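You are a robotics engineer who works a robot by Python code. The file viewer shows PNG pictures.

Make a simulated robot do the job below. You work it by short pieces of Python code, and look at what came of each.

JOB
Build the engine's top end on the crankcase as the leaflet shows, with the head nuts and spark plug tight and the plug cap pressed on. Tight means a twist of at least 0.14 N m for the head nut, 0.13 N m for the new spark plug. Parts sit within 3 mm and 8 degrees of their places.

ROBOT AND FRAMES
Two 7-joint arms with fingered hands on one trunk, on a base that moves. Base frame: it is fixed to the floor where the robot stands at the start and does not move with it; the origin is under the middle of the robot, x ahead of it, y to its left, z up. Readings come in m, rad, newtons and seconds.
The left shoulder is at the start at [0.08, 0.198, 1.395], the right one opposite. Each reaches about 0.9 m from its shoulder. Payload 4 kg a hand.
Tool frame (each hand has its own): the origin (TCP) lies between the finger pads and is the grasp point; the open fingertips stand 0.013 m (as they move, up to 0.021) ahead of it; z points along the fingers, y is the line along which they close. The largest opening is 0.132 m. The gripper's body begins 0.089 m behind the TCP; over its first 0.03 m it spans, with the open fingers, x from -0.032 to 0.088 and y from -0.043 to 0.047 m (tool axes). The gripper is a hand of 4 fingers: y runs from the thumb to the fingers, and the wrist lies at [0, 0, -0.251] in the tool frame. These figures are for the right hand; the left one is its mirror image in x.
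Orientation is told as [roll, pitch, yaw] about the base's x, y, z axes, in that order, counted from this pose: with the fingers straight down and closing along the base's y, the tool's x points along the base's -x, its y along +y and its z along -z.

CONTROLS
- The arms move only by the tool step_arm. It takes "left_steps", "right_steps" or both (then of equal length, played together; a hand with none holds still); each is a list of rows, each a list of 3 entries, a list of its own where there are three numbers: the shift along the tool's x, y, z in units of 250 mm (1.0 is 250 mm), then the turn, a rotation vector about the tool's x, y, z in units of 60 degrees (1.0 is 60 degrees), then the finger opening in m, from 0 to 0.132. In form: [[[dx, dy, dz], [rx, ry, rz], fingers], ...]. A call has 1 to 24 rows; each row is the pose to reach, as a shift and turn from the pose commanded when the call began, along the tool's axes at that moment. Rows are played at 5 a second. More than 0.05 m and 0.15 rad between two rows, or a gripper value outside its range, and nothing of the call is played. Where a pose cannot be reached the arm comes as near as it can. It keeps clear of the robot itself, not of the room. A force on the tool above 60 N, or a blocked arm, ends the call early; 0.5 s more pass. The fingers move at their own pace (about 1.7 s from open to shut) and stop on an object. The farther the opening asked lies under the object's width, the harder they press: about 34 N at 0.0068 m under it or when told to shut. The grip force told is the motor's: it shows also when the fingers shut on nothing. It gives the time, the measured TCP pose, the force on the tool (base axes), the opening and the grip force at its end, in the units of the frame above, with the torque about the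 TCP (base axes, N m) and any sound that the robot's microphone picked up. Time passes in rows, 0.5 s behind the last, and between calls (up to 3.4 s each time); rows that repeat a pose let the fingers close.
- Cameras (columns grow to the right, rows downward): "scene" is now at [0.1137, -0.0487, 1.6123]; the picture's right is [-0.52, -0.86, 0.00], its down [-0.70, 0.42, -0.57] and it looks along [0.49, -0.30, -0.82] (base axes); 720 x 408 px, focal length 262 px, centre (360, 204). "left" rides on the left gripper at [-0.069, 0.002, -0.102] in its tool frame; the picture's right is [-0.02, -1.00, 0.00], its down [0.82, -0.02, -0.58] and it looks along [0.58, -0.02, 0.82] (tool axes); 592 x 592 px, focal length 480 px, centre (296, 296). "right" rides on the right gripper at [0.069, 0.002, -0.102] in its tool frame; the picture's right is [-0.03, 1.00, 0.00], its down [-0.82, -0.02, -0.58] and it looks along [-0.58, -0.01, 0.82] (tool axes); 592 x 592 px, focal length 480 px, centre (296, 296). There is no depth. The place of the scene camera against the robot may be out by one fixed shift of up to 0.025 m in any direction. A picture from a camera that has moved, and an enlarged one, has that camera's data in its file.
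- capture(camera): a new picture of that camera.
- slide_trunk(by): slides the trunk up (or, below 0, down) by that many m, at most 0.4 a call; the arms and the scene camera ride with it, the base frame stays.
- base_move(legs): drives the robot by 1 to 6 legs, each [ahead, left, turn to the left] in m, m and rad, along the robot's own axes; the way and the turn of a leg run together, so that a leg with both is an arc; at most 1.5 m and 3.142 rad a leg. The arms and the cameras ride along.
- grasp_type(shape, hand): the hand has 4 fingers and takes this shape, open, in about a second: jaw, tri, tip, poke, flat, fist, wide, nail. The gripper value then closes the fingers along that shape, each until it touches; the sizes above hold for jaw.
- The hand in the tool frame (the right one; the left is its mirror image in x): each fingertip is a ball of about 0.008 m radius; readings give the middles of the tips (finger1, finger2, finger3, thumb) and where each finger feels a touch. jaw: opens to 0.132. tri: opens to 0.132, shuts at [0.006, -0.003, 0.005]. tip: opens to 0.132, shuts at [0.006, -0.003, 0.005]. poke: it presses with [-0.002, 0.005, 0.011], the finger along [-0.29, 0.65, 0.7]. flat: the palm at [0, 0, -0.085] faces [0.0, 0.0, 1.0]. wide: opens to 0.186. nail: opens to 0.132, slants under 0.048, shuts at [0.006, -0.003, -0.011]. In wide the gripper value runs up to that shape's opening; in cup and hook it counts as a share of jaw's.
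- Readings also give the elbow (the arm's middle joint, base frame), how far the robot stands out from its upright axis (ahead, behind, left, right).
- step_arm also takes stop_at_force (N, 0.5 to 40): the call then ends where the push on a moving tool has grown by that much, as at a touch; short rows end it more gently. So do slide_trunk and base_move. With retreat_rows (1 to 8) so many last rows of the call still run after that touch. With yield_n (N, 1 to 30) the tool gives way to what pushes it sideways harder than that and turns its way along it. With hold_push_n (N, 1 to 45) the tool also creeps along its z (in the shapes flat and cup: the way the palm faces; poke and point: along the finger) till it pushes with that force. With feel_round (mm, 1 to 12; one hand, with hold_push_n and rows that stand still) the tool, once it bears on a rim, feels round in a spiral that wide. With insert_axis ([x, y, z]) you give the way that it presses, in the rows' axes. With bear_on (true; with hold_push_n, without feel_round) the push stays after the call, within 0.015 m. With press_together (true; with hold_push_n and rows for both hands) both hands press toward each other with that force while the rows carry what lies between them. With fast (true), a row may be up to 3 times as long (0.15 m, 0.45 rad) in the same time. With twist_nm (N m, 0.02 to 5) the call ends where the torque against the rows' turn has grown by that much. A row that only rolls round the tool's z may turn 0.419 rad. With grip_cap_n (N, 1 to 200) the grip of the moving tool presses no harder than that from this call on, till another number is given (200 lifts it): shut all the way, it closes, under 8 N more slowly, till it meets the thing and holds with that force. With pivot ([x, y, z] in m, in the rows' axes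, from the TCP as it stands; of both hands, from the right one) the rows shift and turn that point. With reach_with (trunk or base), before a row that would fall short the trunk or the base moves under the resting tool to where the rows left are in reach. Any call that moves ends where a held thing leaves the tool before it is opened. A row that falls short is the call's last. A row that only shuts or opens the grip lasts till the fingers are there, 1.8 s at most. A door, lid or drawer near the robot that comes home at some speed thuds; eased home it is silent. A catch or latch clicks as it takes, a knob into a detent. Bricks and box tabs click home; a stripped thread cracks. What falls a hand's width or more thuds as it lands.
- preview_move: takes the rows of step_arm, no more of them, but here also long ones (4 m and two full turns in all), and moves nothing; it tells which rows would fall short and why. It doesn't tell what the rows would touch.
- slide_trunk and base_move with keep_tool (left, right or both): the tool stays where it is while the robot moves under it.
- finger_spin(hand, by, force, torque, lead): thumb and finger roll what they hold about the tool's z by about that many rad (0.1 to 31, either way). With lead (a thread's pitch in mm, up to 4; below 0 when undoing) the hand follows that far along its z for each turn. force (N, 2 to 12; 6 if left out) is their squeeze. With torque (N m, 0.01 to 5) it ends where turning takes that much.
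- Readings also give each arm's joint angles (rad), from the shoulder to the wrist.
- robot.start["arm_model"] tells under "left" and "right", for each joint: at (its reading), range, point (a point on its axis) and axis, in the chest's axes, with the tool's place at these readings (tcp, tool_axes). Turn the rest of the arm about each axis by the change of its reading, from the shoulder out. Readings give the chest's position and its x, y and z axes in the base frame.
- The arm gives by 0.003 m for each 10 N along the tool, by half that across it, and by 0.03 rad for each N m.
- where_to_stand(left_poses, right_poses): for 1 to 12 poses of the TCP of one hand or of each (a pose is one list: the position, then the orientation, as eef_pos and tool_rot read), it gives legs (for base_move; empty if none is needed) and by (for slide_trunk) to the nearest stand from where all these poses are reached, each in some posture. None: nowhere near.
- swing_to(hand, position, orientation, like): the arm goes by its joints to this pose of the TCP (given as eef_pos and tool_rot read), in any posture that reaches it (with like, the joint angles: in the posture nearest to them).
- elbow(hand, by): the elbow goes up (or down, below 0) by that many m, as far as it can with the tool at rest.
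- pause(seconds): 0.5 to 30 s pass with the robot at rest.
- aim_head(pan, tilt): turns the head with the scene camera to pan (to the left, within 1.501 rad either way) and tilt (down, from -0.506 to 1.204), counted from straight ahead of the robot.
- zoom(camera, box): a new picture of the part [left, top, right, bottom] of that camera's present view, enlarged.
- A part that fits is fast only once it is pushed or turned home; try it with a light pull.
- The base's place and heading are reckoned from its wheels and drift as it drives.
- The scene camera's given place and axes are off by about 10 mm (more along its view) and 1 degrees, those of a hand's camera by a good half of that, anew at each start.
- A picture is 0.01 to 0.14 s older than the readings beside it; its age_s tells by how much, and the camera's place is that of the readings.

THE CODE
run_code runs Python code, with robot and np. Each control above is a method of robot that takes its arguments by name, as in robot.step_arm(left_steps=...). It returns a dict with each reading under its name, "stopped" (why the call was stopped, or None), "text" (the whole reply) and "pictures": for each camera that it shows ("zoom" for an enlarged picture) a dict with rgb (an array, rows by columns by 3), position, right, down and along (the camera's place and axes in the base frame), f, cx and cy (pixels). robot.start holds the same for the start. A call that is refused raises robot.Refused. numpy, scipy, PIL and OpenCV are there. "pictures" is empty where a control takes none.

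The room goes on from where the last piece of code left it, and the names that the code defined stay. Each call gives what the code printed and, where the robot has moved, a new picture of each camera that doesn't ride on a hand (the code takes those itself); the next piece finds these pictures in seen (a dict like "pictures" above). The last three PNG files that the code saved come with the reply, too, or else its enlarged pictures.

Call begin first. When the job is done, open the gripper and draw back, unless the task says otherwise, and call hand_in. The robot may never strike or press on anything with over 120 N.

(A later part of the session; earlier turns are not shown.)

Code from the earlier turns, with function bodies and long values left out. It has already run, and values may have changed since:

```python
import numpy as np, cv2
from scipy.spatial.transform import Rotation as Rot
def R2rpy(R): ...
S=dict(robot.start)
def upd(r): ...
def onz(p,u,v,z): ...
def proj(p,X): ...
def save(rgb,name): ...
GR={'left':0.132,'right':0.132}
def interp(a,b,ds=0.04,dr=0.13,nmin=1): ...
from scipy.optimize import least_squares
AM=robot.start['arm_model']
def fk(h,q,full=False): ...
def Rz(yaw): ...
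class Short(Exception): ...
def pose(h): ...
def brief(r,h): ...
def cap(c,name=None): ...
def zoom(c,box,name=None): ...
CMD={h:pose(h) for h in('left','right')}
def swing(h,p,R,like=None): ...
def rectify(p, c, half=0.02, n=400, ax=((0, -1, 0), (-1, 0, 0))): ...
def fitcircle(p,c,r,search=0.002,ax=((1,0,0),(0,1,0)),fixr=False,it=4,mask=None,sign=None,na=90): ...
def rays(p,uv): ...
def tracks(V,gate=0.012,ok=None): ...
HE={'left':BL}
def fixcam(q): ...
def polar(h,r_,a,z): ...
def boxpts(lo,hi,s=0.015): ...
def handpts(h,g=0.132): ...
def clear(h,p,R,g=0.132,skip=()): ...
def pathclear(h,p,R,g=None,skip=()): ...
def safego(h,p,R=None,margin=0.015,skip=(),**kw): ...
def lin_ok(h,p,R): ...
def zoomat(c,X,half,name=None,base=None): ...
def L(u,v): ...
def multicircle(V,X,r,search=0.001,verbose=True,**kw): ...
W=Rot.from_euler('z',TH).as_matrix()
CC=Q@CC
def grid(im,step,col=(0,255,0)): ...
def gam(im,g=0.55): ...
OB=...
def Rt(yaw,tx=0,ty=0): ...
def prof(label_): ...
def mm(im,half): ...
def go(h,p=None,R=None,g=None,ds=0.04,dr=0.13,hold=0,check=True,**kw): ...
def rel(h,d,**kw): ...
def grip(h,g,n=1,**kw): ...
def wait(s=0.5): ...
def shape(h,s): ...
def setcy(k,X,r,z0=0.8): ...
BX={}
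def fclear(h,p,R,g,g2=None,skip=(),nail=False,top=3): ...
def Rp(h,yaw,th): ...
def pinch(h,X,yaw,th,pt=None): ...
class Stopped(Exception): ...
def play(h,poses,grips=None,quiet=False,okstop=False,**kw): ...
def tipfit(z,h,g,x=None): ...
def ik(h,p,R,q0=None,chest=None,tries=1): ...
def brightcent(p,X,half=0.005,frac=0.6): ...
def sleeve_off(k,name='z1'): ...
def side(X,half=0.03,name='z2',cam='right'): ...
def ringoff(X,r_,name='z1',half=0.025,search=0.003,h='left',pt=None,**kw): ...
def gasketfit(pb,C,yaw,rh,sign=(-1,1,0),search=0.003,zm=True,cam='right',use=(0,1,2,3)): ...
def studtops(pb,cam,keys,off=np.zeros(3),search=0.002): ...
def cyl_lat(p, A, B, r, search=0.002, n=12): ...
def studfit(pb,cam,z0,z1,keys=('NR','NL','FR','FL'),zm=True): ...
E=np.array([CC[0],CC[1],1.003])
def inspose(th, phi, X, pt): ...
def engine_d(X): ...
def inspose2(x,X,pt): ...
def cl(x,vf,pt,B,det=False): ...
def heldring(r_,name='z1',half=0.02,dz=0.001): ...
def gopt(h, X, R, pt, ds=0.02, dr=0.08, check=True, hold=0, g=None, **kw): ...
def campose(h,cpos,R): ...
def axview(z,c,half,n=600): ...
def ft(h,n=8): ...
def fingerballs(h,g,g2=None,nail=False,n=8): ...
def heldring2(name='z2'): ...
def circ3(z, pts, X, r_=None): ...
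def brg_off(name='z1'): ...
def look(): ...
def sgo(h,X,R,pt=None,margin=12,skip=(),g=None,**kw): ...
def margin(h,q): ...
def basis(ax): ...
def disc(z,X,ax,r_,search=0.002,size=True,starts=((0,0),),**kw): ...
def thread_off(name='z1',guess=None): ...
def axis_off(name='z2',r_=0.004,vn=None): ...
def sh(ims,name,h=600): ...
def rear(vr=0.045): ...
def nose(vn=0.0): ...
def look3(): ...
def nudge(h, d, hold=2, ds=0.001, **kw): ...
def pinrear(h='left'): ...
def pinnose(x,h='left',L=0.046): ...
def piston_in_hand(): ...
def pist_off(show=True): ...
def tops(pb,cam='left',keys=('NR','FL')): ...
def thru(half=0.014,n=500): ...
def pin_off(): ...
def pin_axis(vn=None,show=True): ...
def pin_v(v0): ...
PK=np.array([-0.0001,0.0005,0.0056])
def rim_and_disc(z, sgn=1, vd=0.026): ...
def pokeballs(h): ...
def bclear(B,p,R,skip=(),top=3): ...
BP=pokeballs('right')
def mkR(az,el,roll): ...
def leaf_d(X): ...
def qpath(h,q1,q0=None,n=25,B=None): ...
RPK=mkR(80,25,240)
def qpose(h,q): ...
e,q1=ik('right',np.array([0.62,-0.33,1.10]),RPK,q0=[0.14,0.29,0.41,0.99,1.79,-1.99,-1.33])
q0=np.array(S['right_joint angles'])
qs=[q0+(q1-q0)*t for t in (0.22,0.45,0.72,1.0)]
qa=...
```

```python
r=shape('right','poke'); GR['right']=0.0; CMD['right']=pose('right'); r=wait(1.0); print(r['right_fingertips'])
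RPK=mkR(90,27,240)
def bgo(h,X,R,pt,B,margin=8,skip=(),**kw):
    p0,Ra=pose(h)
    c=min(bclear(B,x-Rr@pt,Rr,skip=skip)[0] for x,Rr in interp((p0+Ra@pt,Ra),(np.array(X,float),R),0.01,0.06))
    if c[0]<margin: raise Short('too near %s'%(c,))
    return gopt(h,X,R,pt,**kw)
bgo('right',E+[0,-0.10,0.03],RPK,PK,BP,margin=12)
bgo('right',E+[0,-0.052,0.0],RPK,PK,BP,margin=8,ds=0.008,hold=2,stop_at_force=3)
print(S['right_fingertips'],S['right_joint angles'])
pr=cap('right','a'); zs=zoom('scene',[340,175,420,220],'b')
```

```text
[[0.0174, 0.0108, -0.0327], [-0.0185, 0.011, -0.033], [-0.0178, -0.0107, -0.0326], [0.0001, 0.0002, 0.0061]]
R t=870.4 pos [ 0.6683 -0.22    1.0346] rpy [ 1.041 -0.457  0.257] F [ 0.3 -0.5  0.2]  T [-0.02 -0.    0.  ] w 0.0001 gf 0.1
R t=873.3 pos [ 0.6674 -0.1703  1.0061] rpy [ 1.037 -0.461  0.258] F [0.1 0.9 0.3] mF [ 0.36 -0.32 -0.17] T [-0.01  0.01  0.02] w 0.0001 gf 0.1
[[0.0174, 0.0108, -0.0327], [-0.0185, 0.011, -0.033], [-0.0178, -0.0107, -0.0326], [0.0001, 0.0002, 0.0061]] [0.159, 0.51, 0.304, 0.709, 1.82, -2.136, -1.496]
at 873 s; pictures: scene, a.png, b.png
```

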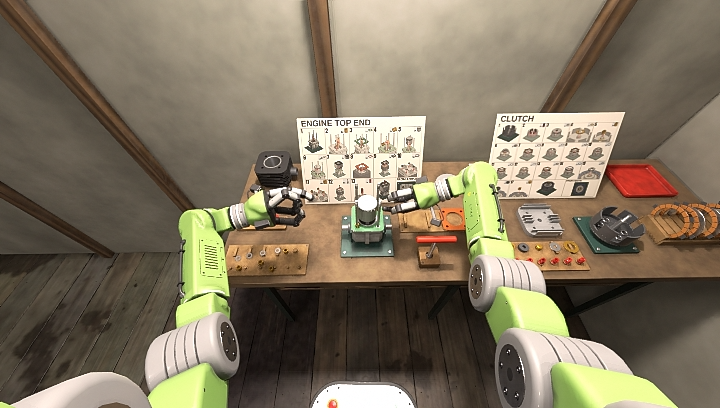

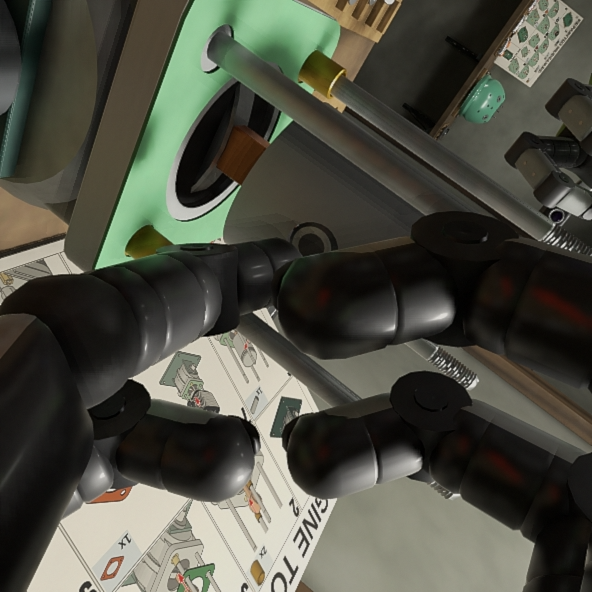

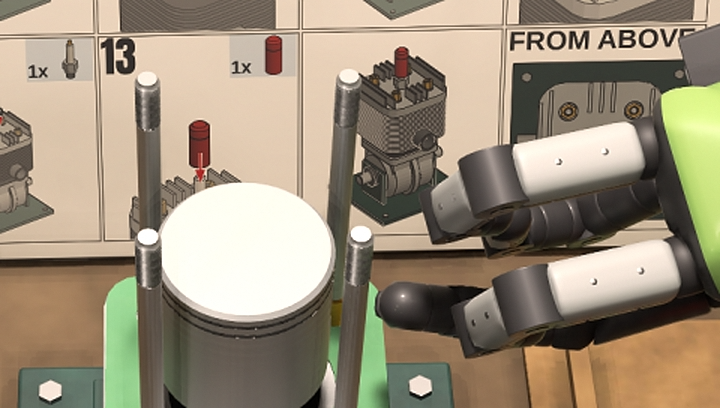

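```python
def leftdepth():
    pb=cap('left'); z=zoomat('left',E+[0,0.027,0],0.012,None,pb); v=E+[0,0.028,0]-z['position']; sl=v[2]/v[1]
    im=gam(rectify(z,E+[0,0.0282,0],0.012,480,((-1,0,0),(0,0,-1))),0.7); return grid(im,20),sl
i0,sl=leftdepth(); print(sl)
tr,Rr=pose('right'); print((tr+Rr@PK-E)*1e3)
r=nudge('right',[0,0.0145,0],ds=0.0015,stop_at_force=2.5); tr,Rr=pose('right'); print((tr+Rr@PK-E)*1e3)
i1,sl=leftdepth()
r=nudge('right',[0,0.0018,0],ds=0.0006,stop_at_force=2.5); tr,Rr=pose('right'); print((tr+Rr@PK-E)*1e3)
i2,sl=leftdepth()
save(np.hstack([i0,i1,i2]),'a.png'); zs=zoom('scene',[340,175,420,220],'b')
```

```text
0.4069688547417344
[ -0.6877 -51.797    0.9781]
R t=875.9 pos [ 0.6679 -0.1548  1.005 ] rpy [ 1.037 -0.461  0.258] F [-0.7 -0.7 -0.6] mF [-0.25 -0.08  0.11] T [0.03 0.01 0.01] w 0.0001 gf 0.1
[ -0.1231 -36.2571  -0.1219]
R t=877.1 pos [ 0.666  -0.1541  1.0064] rpy [ 1.037 -0.461  0.258] F [-0.5 -0.  -0.9] mF [-0.23 -0.15  0.11] T [-0.01  0.02 -0.01] w 0.0001 gf 0.1
[ -2.0294 -35.5745   1.2781]
at 877 s; pictures: scene, a.png, b.png
```

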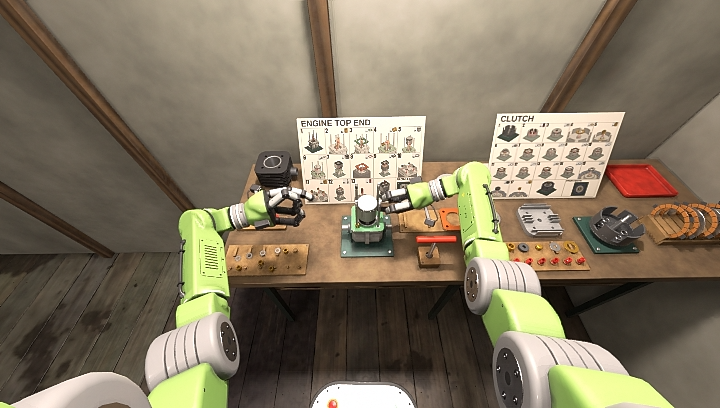

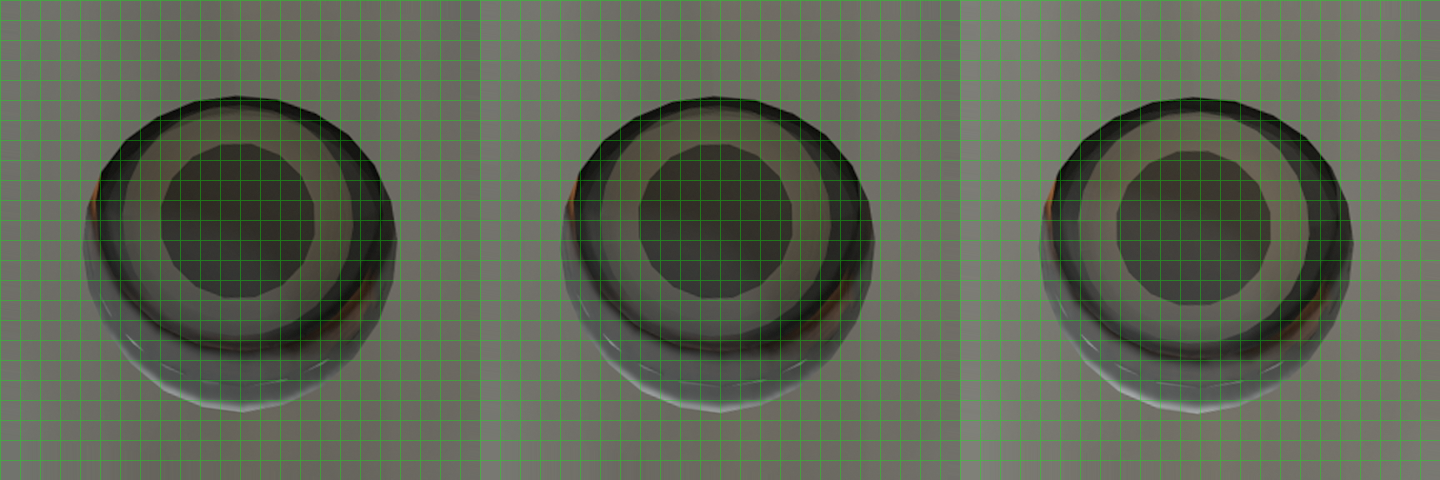

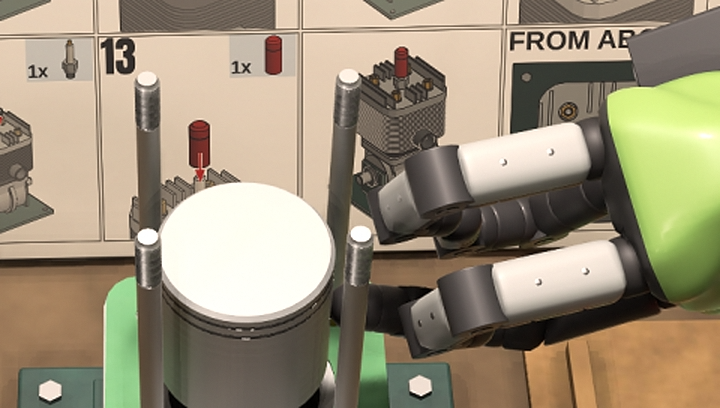

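```python
r=nudge('right',[0.0005,0.0014,-0.0003],ds=0.0005,stop_at_force=2.5); tr,Rr=pose('right'); print((tr+Rr@PK-E)*1e3)
i1,sl=leftdepth()
save(np.hstack([i2,i1]),'a.png')
```

```text
R t=878.5 pos [ 0.6673 -0.1516  1.0042] rpy [ 1.037 -0.461  0.258] F [ 0.7 -0.3  1. ] mF [-0.29 -0.67 -0.02] T [ 0.02  0.   -0.02] w 0.0001 gf 0.1
[ -0.7797 -33.0215  -0.9219]
at 879 s; pictures: scene, a.png
```

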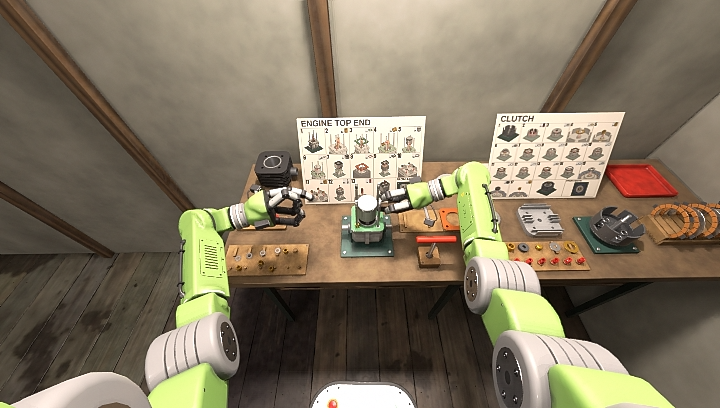

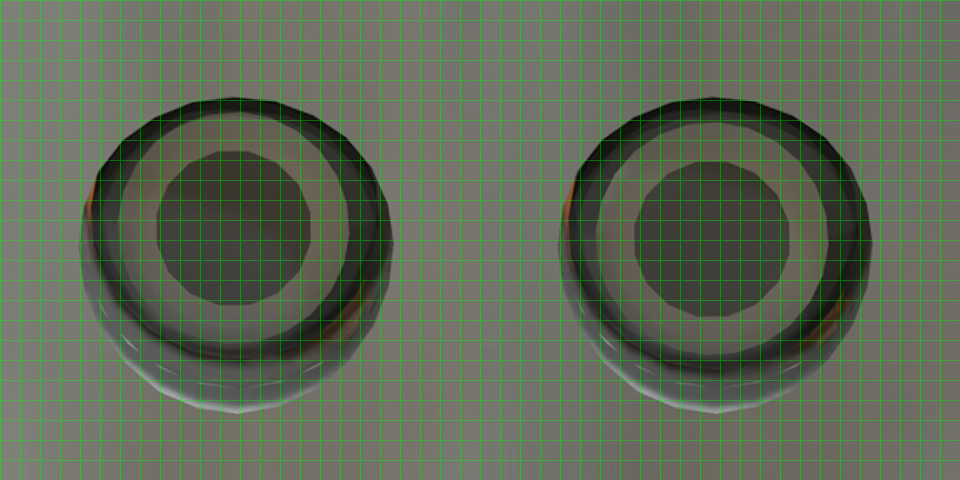

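```python
r=nudge('right',[0,-0.03,0],ds=0.005,hold=0,stop_at_force=3)
bgo('right',E+[-0.02,-0.17,0.09],RPK,PK,BP,margin=10)
shape('right','tip'); CMD['right']=pose('right')
shape('left','jaw'); CMD['left']=pose('left')
print(S['stands out'],S['robot x, y, heading'],S['trunk travel left (down, up)'])
a=zoom('scene',[235,135,315,195],'a'); b=zoom('scene',[200,250,520,408],'b')
```

```text
R t=880.2 pos [ 0.6674 -0.1816  1.0053] rpy [ 1.039 -0.463  0.259] F [-0.2  1.  -0.1]  T [0.01 0.01 0.04] w 0.0001 gf 0.1
R t=882.6 pos [ 0.6474 -0.2884  1.0937] rpy [ 1.036 -0.462  0.254] F [-0.7  0.5  0.1]  T [ 0.01  0.02 -0.01] w 0.0001 gf 0.0
[0.651, 0.275, 0.44, 0.461] [0.0484, -0.1037, -0.27] [-0.817, 0.023]
at 884 s; pictures: scene, a.png, b.png
```

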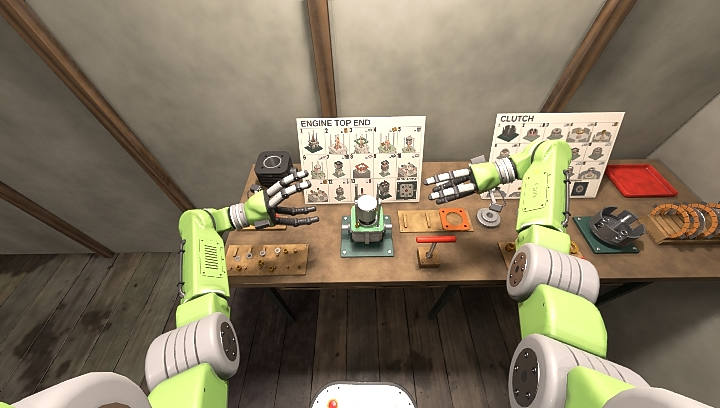

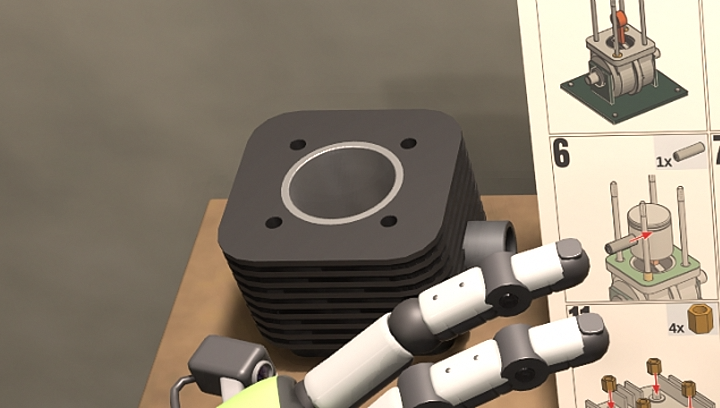

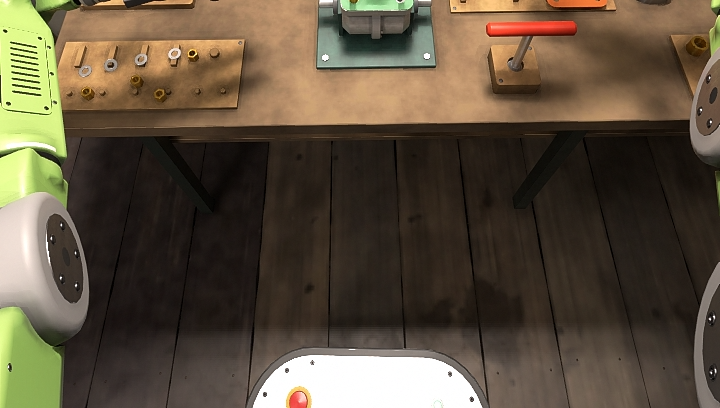

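```python
print(onz(b,205,211,0),onz(b,522,207,0),onz(b,150,140,0.55),onz(b,570,135,0.55))
for zz in (0.2,0.3,0.4): print(zz,onz(b,365,348,zz),onz(b,247,405,zz),onz(b,487,405,zz))
print(W.T@np.array([0.0484,-0.1037,0]))
for uv in ((298,145),(409,143),(274,222),(389,221)): print(onz(a,*uv,0.95))
print(onz(a,550,290,0.87),onz(a,520,0,1.1))
CYL=np.array([0.95,0.22,0.95])
for th,yaw,p in ((1.0,0.0,[0.74,0.22,1.10]),(0.9,-0.3,[0.75,0.25,1.12]),(1.2,0,[0.76,0.2,1.12]),(1.3,0,[0.78,0.22,1.13])):
    R=Rp('left',yaw,th); p=np.array(p); cpos=p+R@HE['left']['c']; v=R.T@(CYL-cpos); 
    print(th,yaw,ik('left',p,R,tries=3),(v/np.linalg.norm(v))@[0.58,-0.02,0.82],np.linalg.norm(v))
```

```text
[0.6303 0.2955 0.    ] [ 0.6116 -0.5334  0.    ] [0.6155 0.2821 0.55  ] [ 0.5979 -0.5012  0.55  ]
0.2 [ 0.3054 -0.1082  0.2   ] [0.2224 0.122  0.2   ] [ 0.2065 -0.3388  0.2   ]
0.3 [ 0.2983 -0.1073  0.3   ] [0.2211 0.1068 0.3   ] [ 0.2064 -0.3218  0.3   ]
0.4 [ 0.2913 -0.1063  0.4   ] [0.2199 0.0917 0.4   ] [ 0.2063 -0.3047  0.4   ]
[ 0.0708 -0.0899  0.    ]
[0.9861 0.242  0.95  ]
[0.9856 0.1792 0.95  ]
[0.9237 0.2434 0.95  ]
[0.9223 0.1807 0.95  ]
[0.9447 0.109  0.87  ] [0.914  0.0809 1.1   ]
1.0 0.0 (np.float64(9.992643973721157e-05), array([ 0.3409, -0.2978,  1.0521,  1.2186,  0.6292, -1.1912,  1.5665])) 0.9266893510196206 0.3714561704064581
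0.9 -0.3 (np.float64(6.02498682773709e-05), array([ 0.5058, -0.0157,  1.0292,  0.9879,  1.0617, -1.5676,  1.321 ])) 0.9171985293811427 0.3762395576670406
1.2 0 (np.float64(0.00011737933861292072), array([ 0.2927, -0.3362,  1.0254,  1.224 ,  0.5838, -0.8795,  1.4459])) 0.9849452626780564 0.37845598073562037
1.3 0 (np.float64(0.00011528536429706553), array([ 0.3337, -0.2789,  1.0123,  1.1237,  0.6905, -0.7303,  1.2611])) 1.0025479893275013 0.37254053435865453
at 884 s; pictures: none, as the robot has not moved
```

```python
sgo('left',np.array([0.64,0.12,1.14]),Rp('left',-1.0,0.9),margin=20)
sgo('left',np.array([0.66,0.18,1.13]),Rz(-np.pi/2),margin=20)
print(S['left_joint angles'],S['left_elbow'])
for R in (Rp('right',1.2,0.7),Rp('right',0.5,0.7),mkR(60,45,240)):
    p=np.array([0.56,-0.36,1.16]); e,q=ik('right',p,R); print(e,q.round(2),lin_ok('right',p,R))
```

```text
L t=887.8 pos [0.6381 0.1216 1.1398] rpy [-0.004 -0.901 -0.999] F [-0.2 -0.6 -0.2]  T [-0.   -0.03 -0.02] w 0.1313 gf 0.0
L t=890.2 pos [0.661  0.1811 1.1302] rpy [-0.003  0.005 -1.57 ] F [-0.5 -0.3  0.3]  T [0.02 0.04 0.  ] w 0.1313 gf 0.0
[0.185, 0.293, 1.169, 0.599, 1.293, -2.864, 1.147] [0.3969, 0.0468, 1.2762]
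0.1289519030077979 [-0.23  0.09  1.64  0.05  0.54 -2.84 -1.59] False
0.4530972998114685 [-0.12  0.14  1.64  0.05  0.76 -2.84 -1.01] False
3.516359973510005e-05 [ 0.56 -0.24  1.26  1.15  2.11 -2.76 -0.49] True
at 890 s; pictures: scene
```

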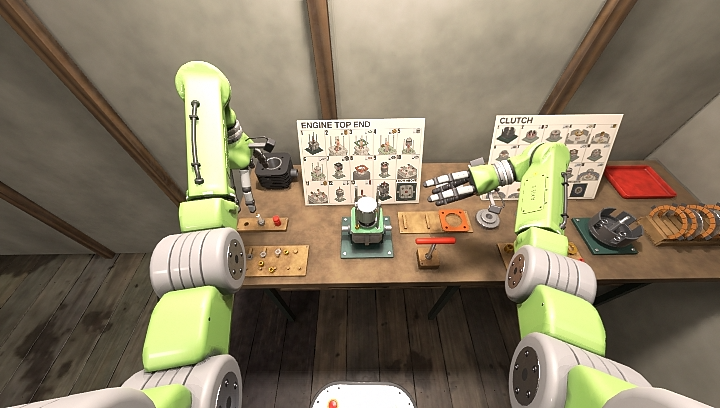

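```python
sgo('right',np.array([0.55,-0.37,1.17]),mkR(60,45,240),margin=20,g=0.04)
print(S['right_elbow'],S['left_elbow'])
r=upd(robot.base_move(legs=[[0.215,0.035,0.0]])); print(r['stopped'],r['robot x, y, heading'],r['stands out'])
for h in('left','right'): CMD[h]=pose(h); brief(r,h)
pb=cap('left','a')
```

```text
R t=892.5 pos [ 0.5485 -0.3674  1.1705] rpy [ 0.711 -0.359 -0.138] F [-0.4  1.1 -0.3]  T [0.02 0.   0.  ] w 0.0402 gf 0.0
[0.1467, -0.4026, 1.2075] [0.3984, 0.0492, 1.2686]
None [0.2645, -0.1248, -0.265] [0.667, 0.275, 0.346, 0.476]
L t=895.0 pos [0.878  0.2101 1.128 ] rpy [-0.005  0.006 -1.57 ] F [ 0.3 -0.  -0.3]  T [0.01 0.01 0.02] w 0.1313 gf 0.0
R t=895.0 pos [ 0.7675 -0.3392  1.1691] rpy [ 0.711 -0.361 -0.136] F [-0.6  0.3  0.8]  T [-0.    0.01 -0.02] w 0.0409 gf 0.2
at 895 s; pictures: scene, a.png
```

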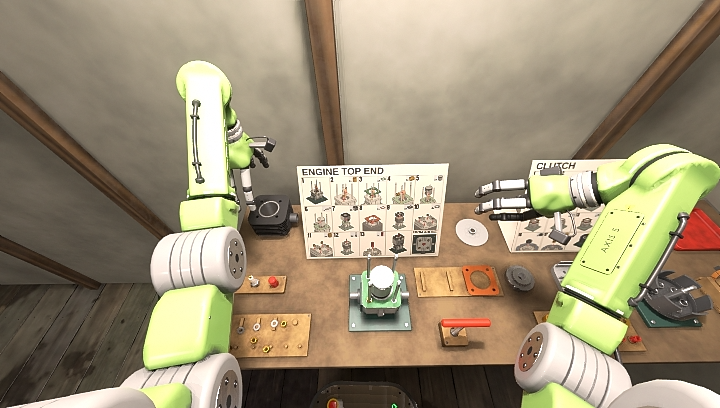

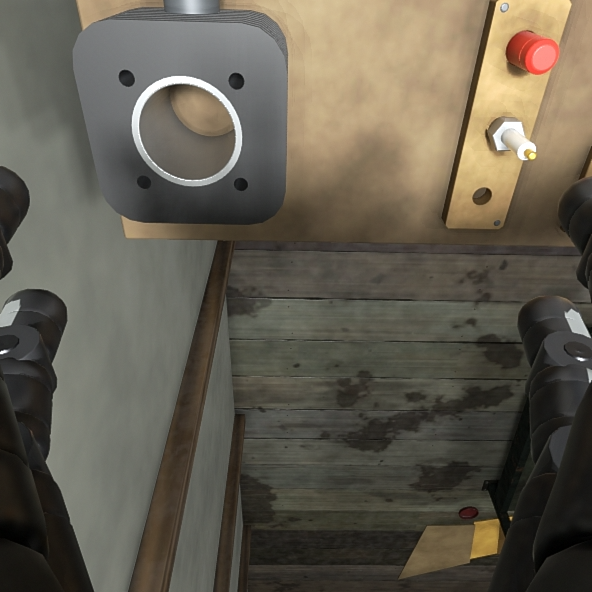

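```python
print('table far corner',onz(pb,127,237,0.851),onz(pb,78,5,0.851))
print('wall foot',onz(pb,232,400,0.0),onz(pb,236,250,0.0),onz(pb,246,560,0))
print('rack hole',onz(pb,481,196,0.863),'screws',onz(pb,504,7,0.8635),onz(pb,497,223,0.8635))
for zz in (0.94,0.95,0.96):
    H=np.array([onz(pb,*uv,zz) for uv in((127,78),(236,81),(144,182),(241,184))]); print(zz,H.round(4).tolist(),np.linalg.norm(H[0]-H[1]),np.linalg.norm(H[2]-H[3]),np.linalg.norm(H[0]-H[2]))
z=zoom('left',[60,0,310,250],'a'); zs=zoom('scene',[230,130,350,250],'b')
```

```text
table far corner [1.0248 0.3521 0.851 ] [1.0246 0.1735 0.851 ]
wall foot [1.0864 1.5085 0.    ] [1.0358 0.8616 0.    ] [1.0867 2.7262 0.    ]
rack hole [0.7212 0.3029 0.863 ] screws [0.7387 0.1688 0.8635] [0.7016 0.3272 0.8635]
0.94 [[0.9719, 0.201, 0.94], [0.9105, 0.2016, 0.94], [0.9726, 0.2628, 0.94], [0.9107, 0.2632, 0.94]] 0.06139666471695879 0.06191933933140331 0.06178626417635974
0.95 [[0.9687, 0.199, 0.95], [0.9094, 0.1995, 0.95], [0.9694, 0.2586, 0.95], [0.9096, 0.2591, 0.95]] 0.05929841366712092 0.05980322570607318 0.05967469843787433
0.96 [[0.9656, 0.1969, 0.96], [0.9084, 0.1975, 0.96], [0.9662, 0.2545, 0.96], [0.9086, 0.2549, 0.96]] 0.05720016261728305 0.05768711208074305 0.057563132699389
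at 895 s; pictures: a.png, b.png
```

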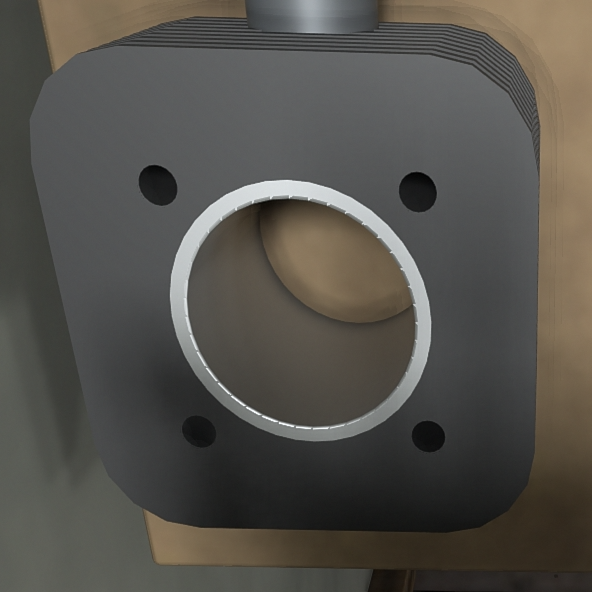

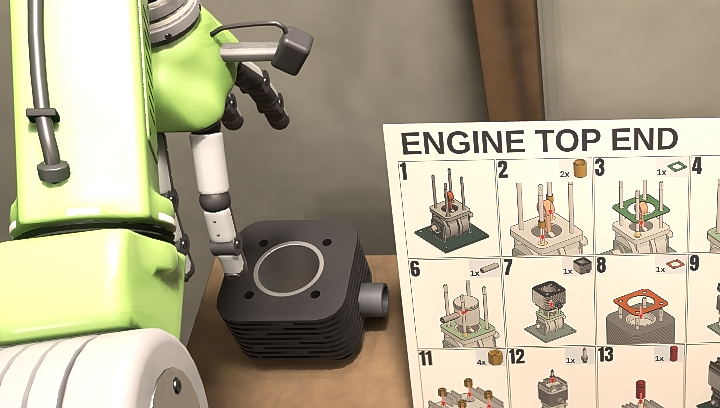

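```python
def sq4(C,yaw,a=0.031):
    c,s=np.cos(yaw),np.sin(yaw); return [np.array(C)+[c*x-s*y,s*x+c*y,0] for x,y in((-a,-a),(-a,a),(a,-a),(a,a))]
def holes4(pb,C,yaw,rh=0.0045,cam='left',search=0.002,sign=(1,1,1),use=(0,1,2,3),zm=True,a=0.031,fixz=False):
    ob=[]; rs=[]
    for i,X in enumerate(sq4(C,yaw,a)):
        if i not in use: continue
        z=zoomat(cam,X,0.012,None,pb) if zm else pb
        c,rr,e=fitcircle(z,X,rh,search,fixr=True,sign=sign); c,rr,e=fitcircle(z,c,rh,0.0008,sign=sign); ob.append((i,proj(pb,c))); rs.append(round(rr*1e3,2))
    def f(x):
        Q=sq4([x[0],x[1],C[2] if fixz else x[2]],x[3],a); return np.concatenate([proj(pb,Q[i])-uv for i,uv in ob]+[[1e-3*(x[2]-C[2])]])
    so=least_squares(f,[*C,yaw],x_scale=1e-3); print('holes: C',so.x[:3].round(4),'yaw %.2f deg'%np.degrees(so.x[3]),'res px %.2f'%np.abs(so.fun).max(),'r',rs)
    return so.x[:3],so.x[3]
CYL,CYAW=holes4(pb,[0.9415,0.2325,0.938],0.0)
c,rr,e=fitcircle(z,CYL,0.0325,0.002,sign=(-1,-1,-1)); print('ring out',c,rr,e)
c,rr,e=fitcircle(z,CYL,0.029,0.002,sign=(1,1,1)); print('bore',c,rr,e)
save(grid(gam(rectify(z,CYL,0.08,800)),50),'a.png')
```

```text
holes: C [0.9416 0.2326 0.9392] yaw -0.47 deg res px 0.01 r [np.float64(4.57), np.float64(4.57), np.float64(4.58), np.float64(4.58)]
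ring out [0.9416 0.2327 0.9392] 0.032996702669835815 1.592273566450349e-05
bore [0.9415 0.2327 0.9392] 0.028923893681769872 4.979812494309947e-05
at 895 s; pictures: a.png
```

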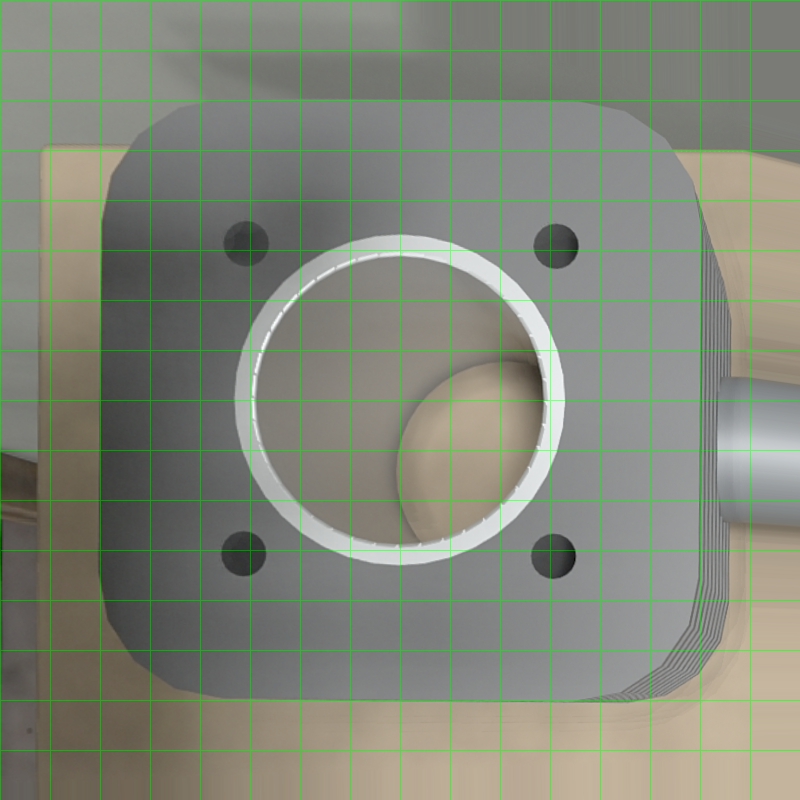

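```python
BX.pop('cyl',None); OB.pop('cyl',None)
RC=Rz(-np.pi/2+CYAW)
go('left',CYL+[0,0,0.12],RC,ds=0.03)
go('left',CYL+[0,0,0.03],RC,ds=0.015,hold=2,stop_at_force=5)
print(S['left_joint angles'],S['left_fingertips'])
pb=cap('left','a'); C1,y1=holes4(pb,CYL,CYAW); tp,tR=pb['tool']; print((C1-tp)*1e3,np.degrees(y1-R2rpy(tR)[2]))
```

```text
L t=896.4 pos [0.9398 0.2317 1.0609] rpy [ 0.003 -0.003 -1.577] F [-0.2 -0.7 -0.1]  T [-0.    0.01  0.02] w 0.1313 gf 0.0
L t=900.8 pos [0.9421 0.2318 0.9695] rpy [ 0.003 -0.003 -1.577] F [ 0.1 -0.6 -0.9] mF [ 0.39  0.16 -0.07] T [-0.02 -0.03  0.  ] w 0.1313 gf 0.1
[0.209, 0.665, 0.365, 0.654, 0.702, -2.068, 0.518] [[-0.0185, 0.0739, 0.0056], [0.018, 0.0741, 0.0047], [0.0179, -0.0735, 0.0048], [-0.0176, -0.074, 0.0042]]
holes: C [0.9418 0.2314 0.9398] yaw -0.45 deg res px 0.26 r [np.float64(4.57), np.float64(4.56), np.float64(4.57), np.float64(4.83)]
[ -0.3442  -0.6754 -30.0353] 89.90985187305542
at 901 s; pictures: scene, a.png
```

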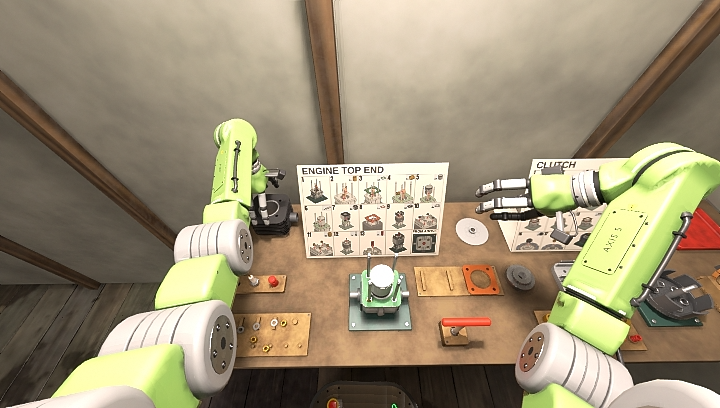

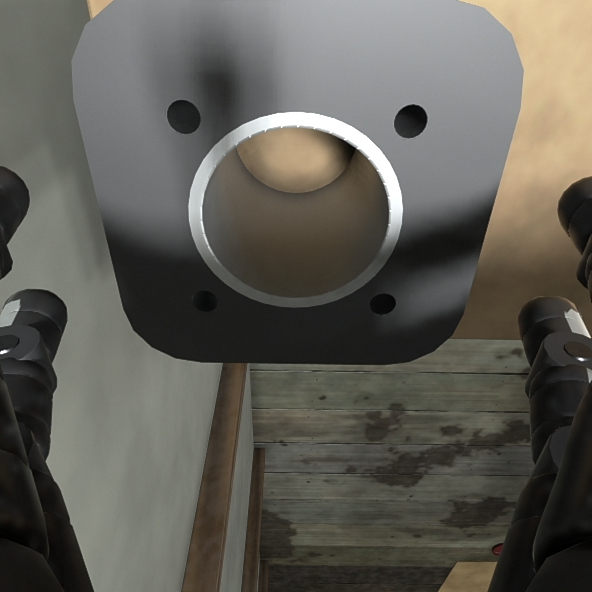

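```python
r=nudge('left',[-0.0003,-0.0007,-0.0475],ds=0.004,hold=2,stop_at_force=4)
assert not r['stopped']
r=play('left',[CMD['left']]*4,0.105,grip_cap_n=34); print(r['left_fingertips'])
pb=cap('left'); tp,tR=pb['tool']; C1,y1=holes4(pb,C1,y1); print(tR.T@(C1-tp)*1e3)
r=nudge('left',[0,0,0.008],ds=0.002,hold=3); print(r['left_fingertips'])
pb2=cap('left'); tp,tR=pb2['tool']; C2,y2=holes4(pb2,C1+[0,0,0.007],y1); print(tR.T@(C2-tp)*1e3)
sh([pb['rgb'],pb2['rgb']],'a'); zs=zoom('scene',[230,170,330,250],'b')
```

```text
L t=903.8 pos [0.9414 0.2315 0.923 ] rpy [ 0.003 -0.003 -1.577] F [-0.2  0.1  0.2] mF [ 0.43  0.16 -0.25] T [ 0.01 -0.03  0.02] w 0.1313 gf 0.1
L t=905.1 pos [0.9414 0.2309 0.9231] rpy [ 0.005 -0.003 -1.577] F [-1.  -0.5  2.6] mF [-0.58  0.13  1.26] T [-0.02  0.01 -0.01] w 0.1203 gf 35.0
   | left_touch: [[-0.0187, 0.0599, 0.0068], [0.0185, 0.0602, 0.0056], [0.0192, -0.0612, 0.0074], [-0.0171, -0.0596, -0.0164]]
[[-0.0177, 0.0649, 0.0066], [0.0185, 0.0649, 0.0072], [0.0179, -0.0627, 0.0065], [-0.0175, -0.0643, 0.006]]
holes: C [0.942  0.2309 0.94  ] yaw -0.43 deg res px 0.18 r [np.float64(4.56), np.float64(4.81), np.float64(4.56), np.float64(4.82)]
[ -0.3355   0.4779 -16.986 ]
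L t=906.6 pos [0.9418 0.2324 0.9252] rpy [ 0.002 -0.003 -1.577] F [ -0.2   0.8 -12.9] mF [  0.    -0.1  -12.54] T [ 0.   -0.02 -0.01] w 0.1203 gf 33.6
   | left_touch: [[-0.0189, 0.0608, 0.0053], [0.0194, 0.0606, 0.0066], [0.0192, -0.0592, 0.0073], [-0.0181, -0.0588, -0.0172]]
[[-0.0177, 0.0649, 0.0066], [0.0185, 0.0649, 0.0072], [0.0179, -0.0627, 0.0065], [-0.0175, -0.0643, 0.006]]
holes: C [0.9423 0.2313 0.9448] yaw -0.70 deg res px 5.65 r [np.float64(4.3), np.float64(4.36), np.float64(4.29), np.float64(4.41)]
[ -0.8502   0.6038 -19.3521]
at 907 s; pictures: scene, a.png, b.png
```

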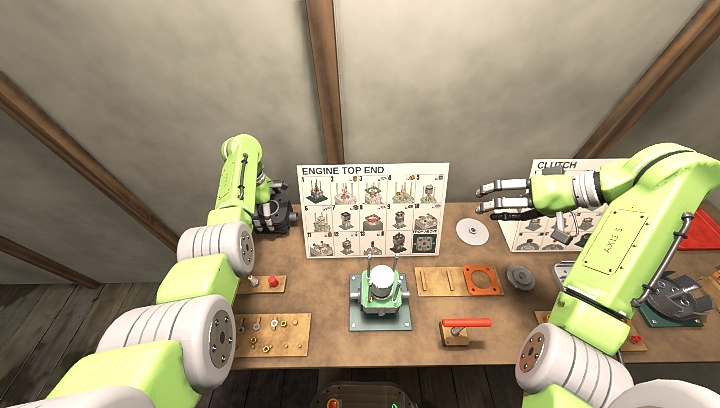

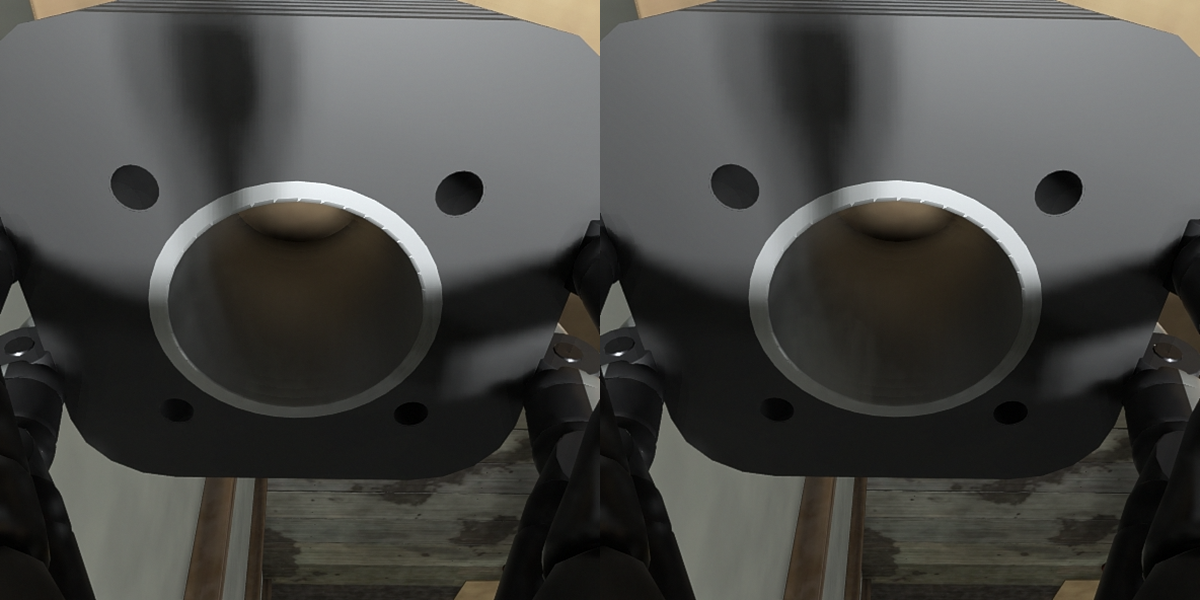

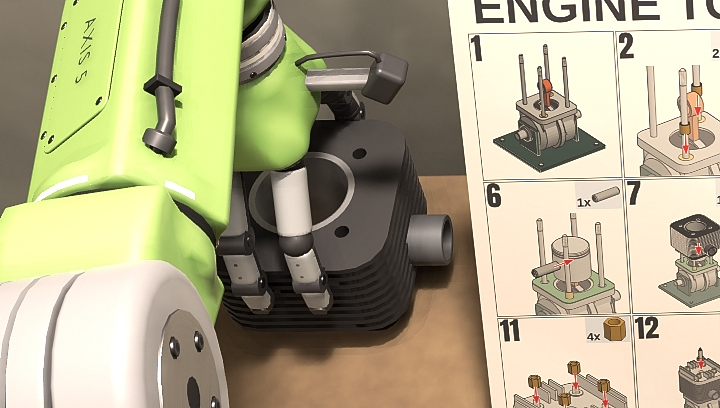

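```python
def cyl_in_hand(C=None,y=0.0):
    # the cylinder's top face in tool axes: centre, yaw and tilt from the 4 holes and the bright ring
    pb=cap('left'); tp,tR=pb['tool']; global CH
    ob=[]; pts=[np.array([x,y_,0]) for x in(-0.031,0.031) for y_ in(-0.031,0.031)]
    Rc=Rot.from_rotvec(CH[3:]).as_matrix(); ax=(tR@Rc[:,0],tR@Rc[:,1])
    for m in pts:
        X=tp+tR@(CH[:3]+Rc@m); z=zoomat('left',X,0.011,None,pb)
        c,rr,e=fitcircle(z,X,0.00457,0.0012,ax=ax,fixr=True,sign=(1,1,1)); c,rr,e=fitcircle(z,c,0.00457,0.0004,ax=ax,sign=(1,1,1)); ob.append(proj(pb,c))
    X=tp+tR@CH[:3]; c,rr,e=fitcircle(pb,X,0.033,0.0012,ax=ax,sign=(-1,-1,-1)); th=np.arange(12)*np.pi/6
    ring=[proj(pb,c+rr*(np.cos(t)*ax[0]+np.sin(t)*ax[1])) for t in th]
    def f(x):
        R=Rot.from_rotvec(x[3:]).as_matrix()
        return np.concatenate([proj(pb,tp+tR@(x[:3]+R@m))-uv for m,uv in zip(pts,ob)])
    so=least_squares(f,CH,x_scale=[1e-3]*3+[0.02]*3); CH=so.x
    print('top in tool',(CH[:3]*1e3).round(2),'rot deg',np.degrees(CH[3:]).round(2),'res %.2f'%np.abs(so.fun).max(),'ring',(tR.T@(c-tp)*1e3).round(2),'%.2f'%(rr*1e3)); return pb
CH=np.array([-0.0003,0.0005,-0.017,0,0,0.])
pb=cyl_in_hand()
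r=nudge('left',[0,0.005,0.025],ds=0.004,hold=3)
pb=cyl_in_hand(); r=wait(3); brief(r,'left'); pb=cyl_in_hand()
zs=zoom('scene',[230,170,330,250],'b')
```

```text
top in tool [ -0.33   0.5  -16.59] rot deg [0.05 0.19 0.12] res 0.13 ring [ -0.58   0.48 -17.  ] 32.86
L t=909.4 pos [0.9406 0.236  0.9556] rpy [-0.006 -0.004 -1.575] F [ -0.1  -0.4 -12.7] mF [ -0.41   0.16 -12.77] T [ 0.03 -0.    0.02] w 0.1203 gf 34.3
   | left_touch: [[-0.0186, 0.0614, 0.006], [0.0196, 0.0608, 0.0056], [0.0188, -0.0589, 0.0068], [-0.0178, -0.0591, -0.0169]]
top in tool [ -0.33   0.55 -16.44] rot deg [0.28 0.06 0.07] res 0.00 ring [ -0.35   0.51 -16.59] 32.94
L t=912.4 pos [0.9404 0.2362 0.9553] rpy [-0.006 -0.004 -1.575] F [ -0.1   0.2 -11.9] mF [ -0.11   0.03 -12.65] T [-0.03 -0.01  0.  ] w 0.1203 gf 34.5
   | left_touch: [[-0.0193, 0.0601, 0.0065], [0.0191, 0.0596, 0.0054], [0.0187, -0.06, 0.0066], [-0.0186, -0.0591, -0.0168]]
top in tool [ -0.33   0.52 -16.43] rot deg [0.28 0.08 0.07] res 0.01 ring [ -0.22   0.52 -16.44] 33.02
at 912 s; pictures: scene, b.png
```

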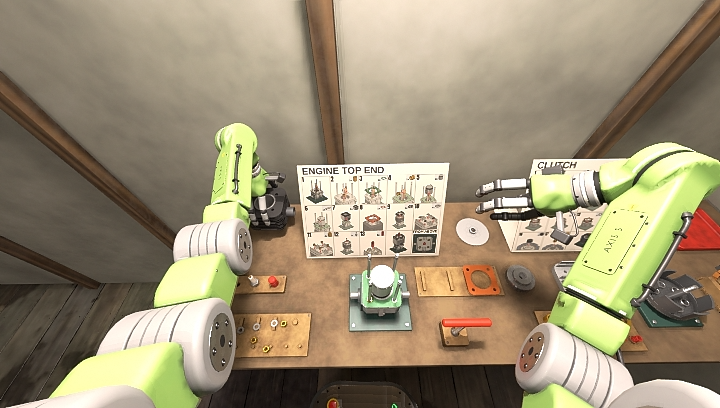

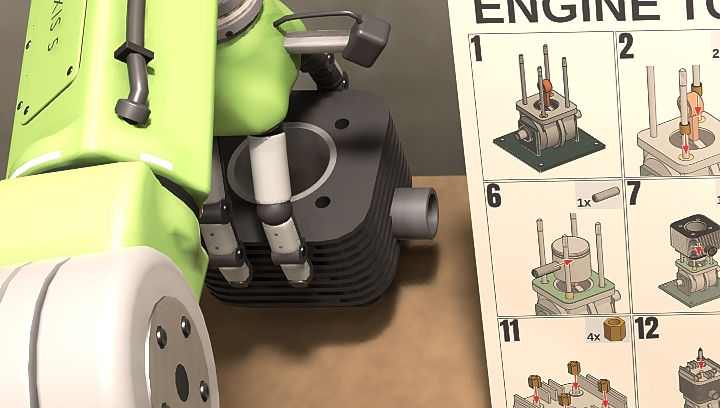

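```python
tl,Rl=pose('left'); go('left',np.array([0.925,0.245,1.08]),RC,ds=0.015)
cp=W.T@np.array(S['chest position']); print(cp,S['trunk travel left (down, up)'],W.T@np.array([*S['robot x, y, heading'][:2],0]))
up=S['trunk travel left (down, up)'][1]
for du,dv in((-0.215,-0.03),(-0.215,-0.1),(-0.2,-0.06),(-0.23,-0.06),(-0.24,-0.12),(-0.26,-0.2)):
    ch=cp+[du,dv,up-0.005]; o=[]
    for zz in(1.175,1.10,1.03):
        e,q=ik('left',[CC[0],CC[1],zz],Rz(-np.pi),chest=ch,q0=[-0.3,0.5,1.2,0.2,1.0,-2.5,-0.2]); o.append((round(e,4),q.round(2).tolist()))
    print(du,dv,o)
```

```text
L t=914.6 pos [0.9264 0.245  1.0802] rpy [ 0.004  0.007 -1.585] F [  0.   -0.1 -12.4]  T [0.07 0.02 0.02] w 0.1203 gf 33.7
   | left_touch: [[-0.0187, 0.0613, 0.0066], [0.0189, 0.0604, 0.0059], [0.0187, -0.0605, 0.0071], [-0.0177, -0.0596, -0.0166]]
[ 0.2919 -0.0616  1.4079] [-0.824, 0.016] [ 0.2859 -0.061   0.    ]
-0.215 -0.03 [(np.float64(0.0), [-0.37, 0.61, 1.17, 0.16, 1.0, -2.52, -0.17]), (np.float64(0.0), [-0.37, 0.49, 1.06, 0.31, 0.87, -2.35, -0.29]), (np.float64(0.0), [-0.37, 0.44, 0.92, 0.37, 0.75, -2.15, -0.42])]
-0.215 -0.1 [(np.float64(0.0), [-0.25, 0.47, 1.33, 0.18, 1.05, -2.59, -0.23]), (np.float64(0.0), [-0.25, 0.35, 1.19, 0.36, 0.93, -2.42, -0.36]), (np.float64(0.0), [-0.25, 0.3, 1.04, 0.44, 0.79, -2.22, -0.5])]
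-0.2 -0.06 [(np.float64(0.0), [-0.33, 0.46, 1.35, 0.16, 1.04, -2.58, -0.16]), (np.float64(0.0), [-0.33, 0.34, 1.21, 0.35, 0.92, -2.42, -0.29]), (np.float64(0.0), [-0.33, 0.29, 1.06, 0.43, 0.79, -2.22, -0.42])]
-0.23 -0.06 [(np.float64(0.0), [-0.31, 0.62, 1.14, 0.18, 1.0, -2.52, -0.23]), (np.float64(0.0), [-0.31, 0.51, 1.03, 0.32, 0.87, -2.35, -0.35]), (np.float64(0.0), [-0.31, 0.46, 0.9, 0.37, 0.74, -2.15, -0.48])]
-0.24 -0.12 [(np.float64(0.0), [-0.2, 0.58, 1.18, 0.2, 1.03, -2.56, -0.31]), (np.float64(0.0), [-0.2, 0.46, 1.06, 0.35, 0.9, -2.38, -0.44]), (np.float64(0.0), [-0.2, 0.42, 0.93, 0.41, 0.76, -2.18, -0.57])]
-0.26 -0.2 [(np.float64(0.0), [-0.05, 0.62, 1.11, 0.24, 1.04, -2.57, -0.45]), (np.float64(0.0), [-0.05, 0.5, 1.0, 0.37, 0.9, -2.39, -0.59]), (np.float64(0.0), [-0.05, 0.46, 0.87, 0.41, 0.76, -2.17, -0.73])]
at 915 s; pictures: scene
```

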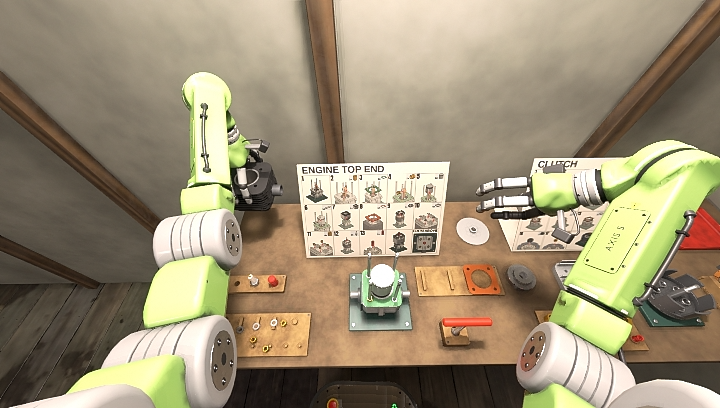

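```python
r=upd(robot.base_move(legs=[[-0.215,-0.035,0.0]])); print(r['stopped'],r['robot x, y, heading'])
for h in('left','right'): CMD[h]=pose(h); brief(r,h)
go('left',np.array([0.715,0.17,1.12]),Rz(-2.0),ds=0.015,dr=0.08)
go('left',np.array([0.70,0.10,1.172]),Rz(-np.pi),ds=0.015,dr=0.08,hold=2)
print(S['left_joint angles'])
pb=cyl_in_hand(); save(pb['rgb'],'a.png')
```

```text
None [0.0518, -0.1042, -0.264]
L t=916.9 pos [0.7113 0.2173 1.0806] rpy [ 0.005  0.007 -1.584] F [ -0.1  -0.1 -12.1]  T [-0.03  0.03  0.02] w 0.1203 gf 34.2
   | left_touch: [[-0.019, 0.0609, 0.006], [0.0194, 0.0615, 0.0061], [0.0187, -0.0591, 0.0066], [-0.0184, -0.0589, -0.0165]]
R t=916.9 pos [ 0.5511 -0.3667  1.1705] rpy [ 0.712 -0.367 -0.136] F [-0.  -0.4 -0.4]  T [ 0.01 -0.01  0.01] w 0.0409 gf 0.1
   | left_touch: [[-0.019, 0.0609, 0.006], [0.0194, 0.0615, 0.0061], [0.0187, -0.0591, 0.0066], [-0.0184, -0.0589, -0.0165]]
L t=919.0 pos [0.7164 0.1719 1.1194] rpy [-0.005  0.    -1.999] F [ -0.8  -0.7 -12.4]  T [ 0.01  0.02 -0.01] w 0.1202 gf 34.2
   | left_touch: [[-0.0189, 0.0601, 0.0064], [0.0186, 0.0601, 0.0057], [0.019, -0.0601, 0.0069], [-0.0183, -0.0582, -0.0165]]
L t=922.7 pos [0.699  0.0981 1.1726] rpy [ 0.001  0.    -3.138] F [  0.8  -0.6 -12.6] mF [  0.25   0.23 -12.65] T [ 0.04 -0.02 -0.01] w 0.1202 gf 33.6
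   | left_touch: [[-0.018, 0.0605, 0.0053], [0.0187, 0.0602, 0.0057], [0.0193, -0.0605, 0.0068], [-0.0173, -0.0591, -0.0168]]
[0.021, 0.508, 1.114, 0.449, 1.316, -2.88, -0.239]
top in tool [ -0.35   0.51 -15.89] rot deg [0.36 0.16 0.05] res 0.01 ring [ -0.62   0.51 -16.43] 32.86
at 923 s; pictures: scene, a.png
```

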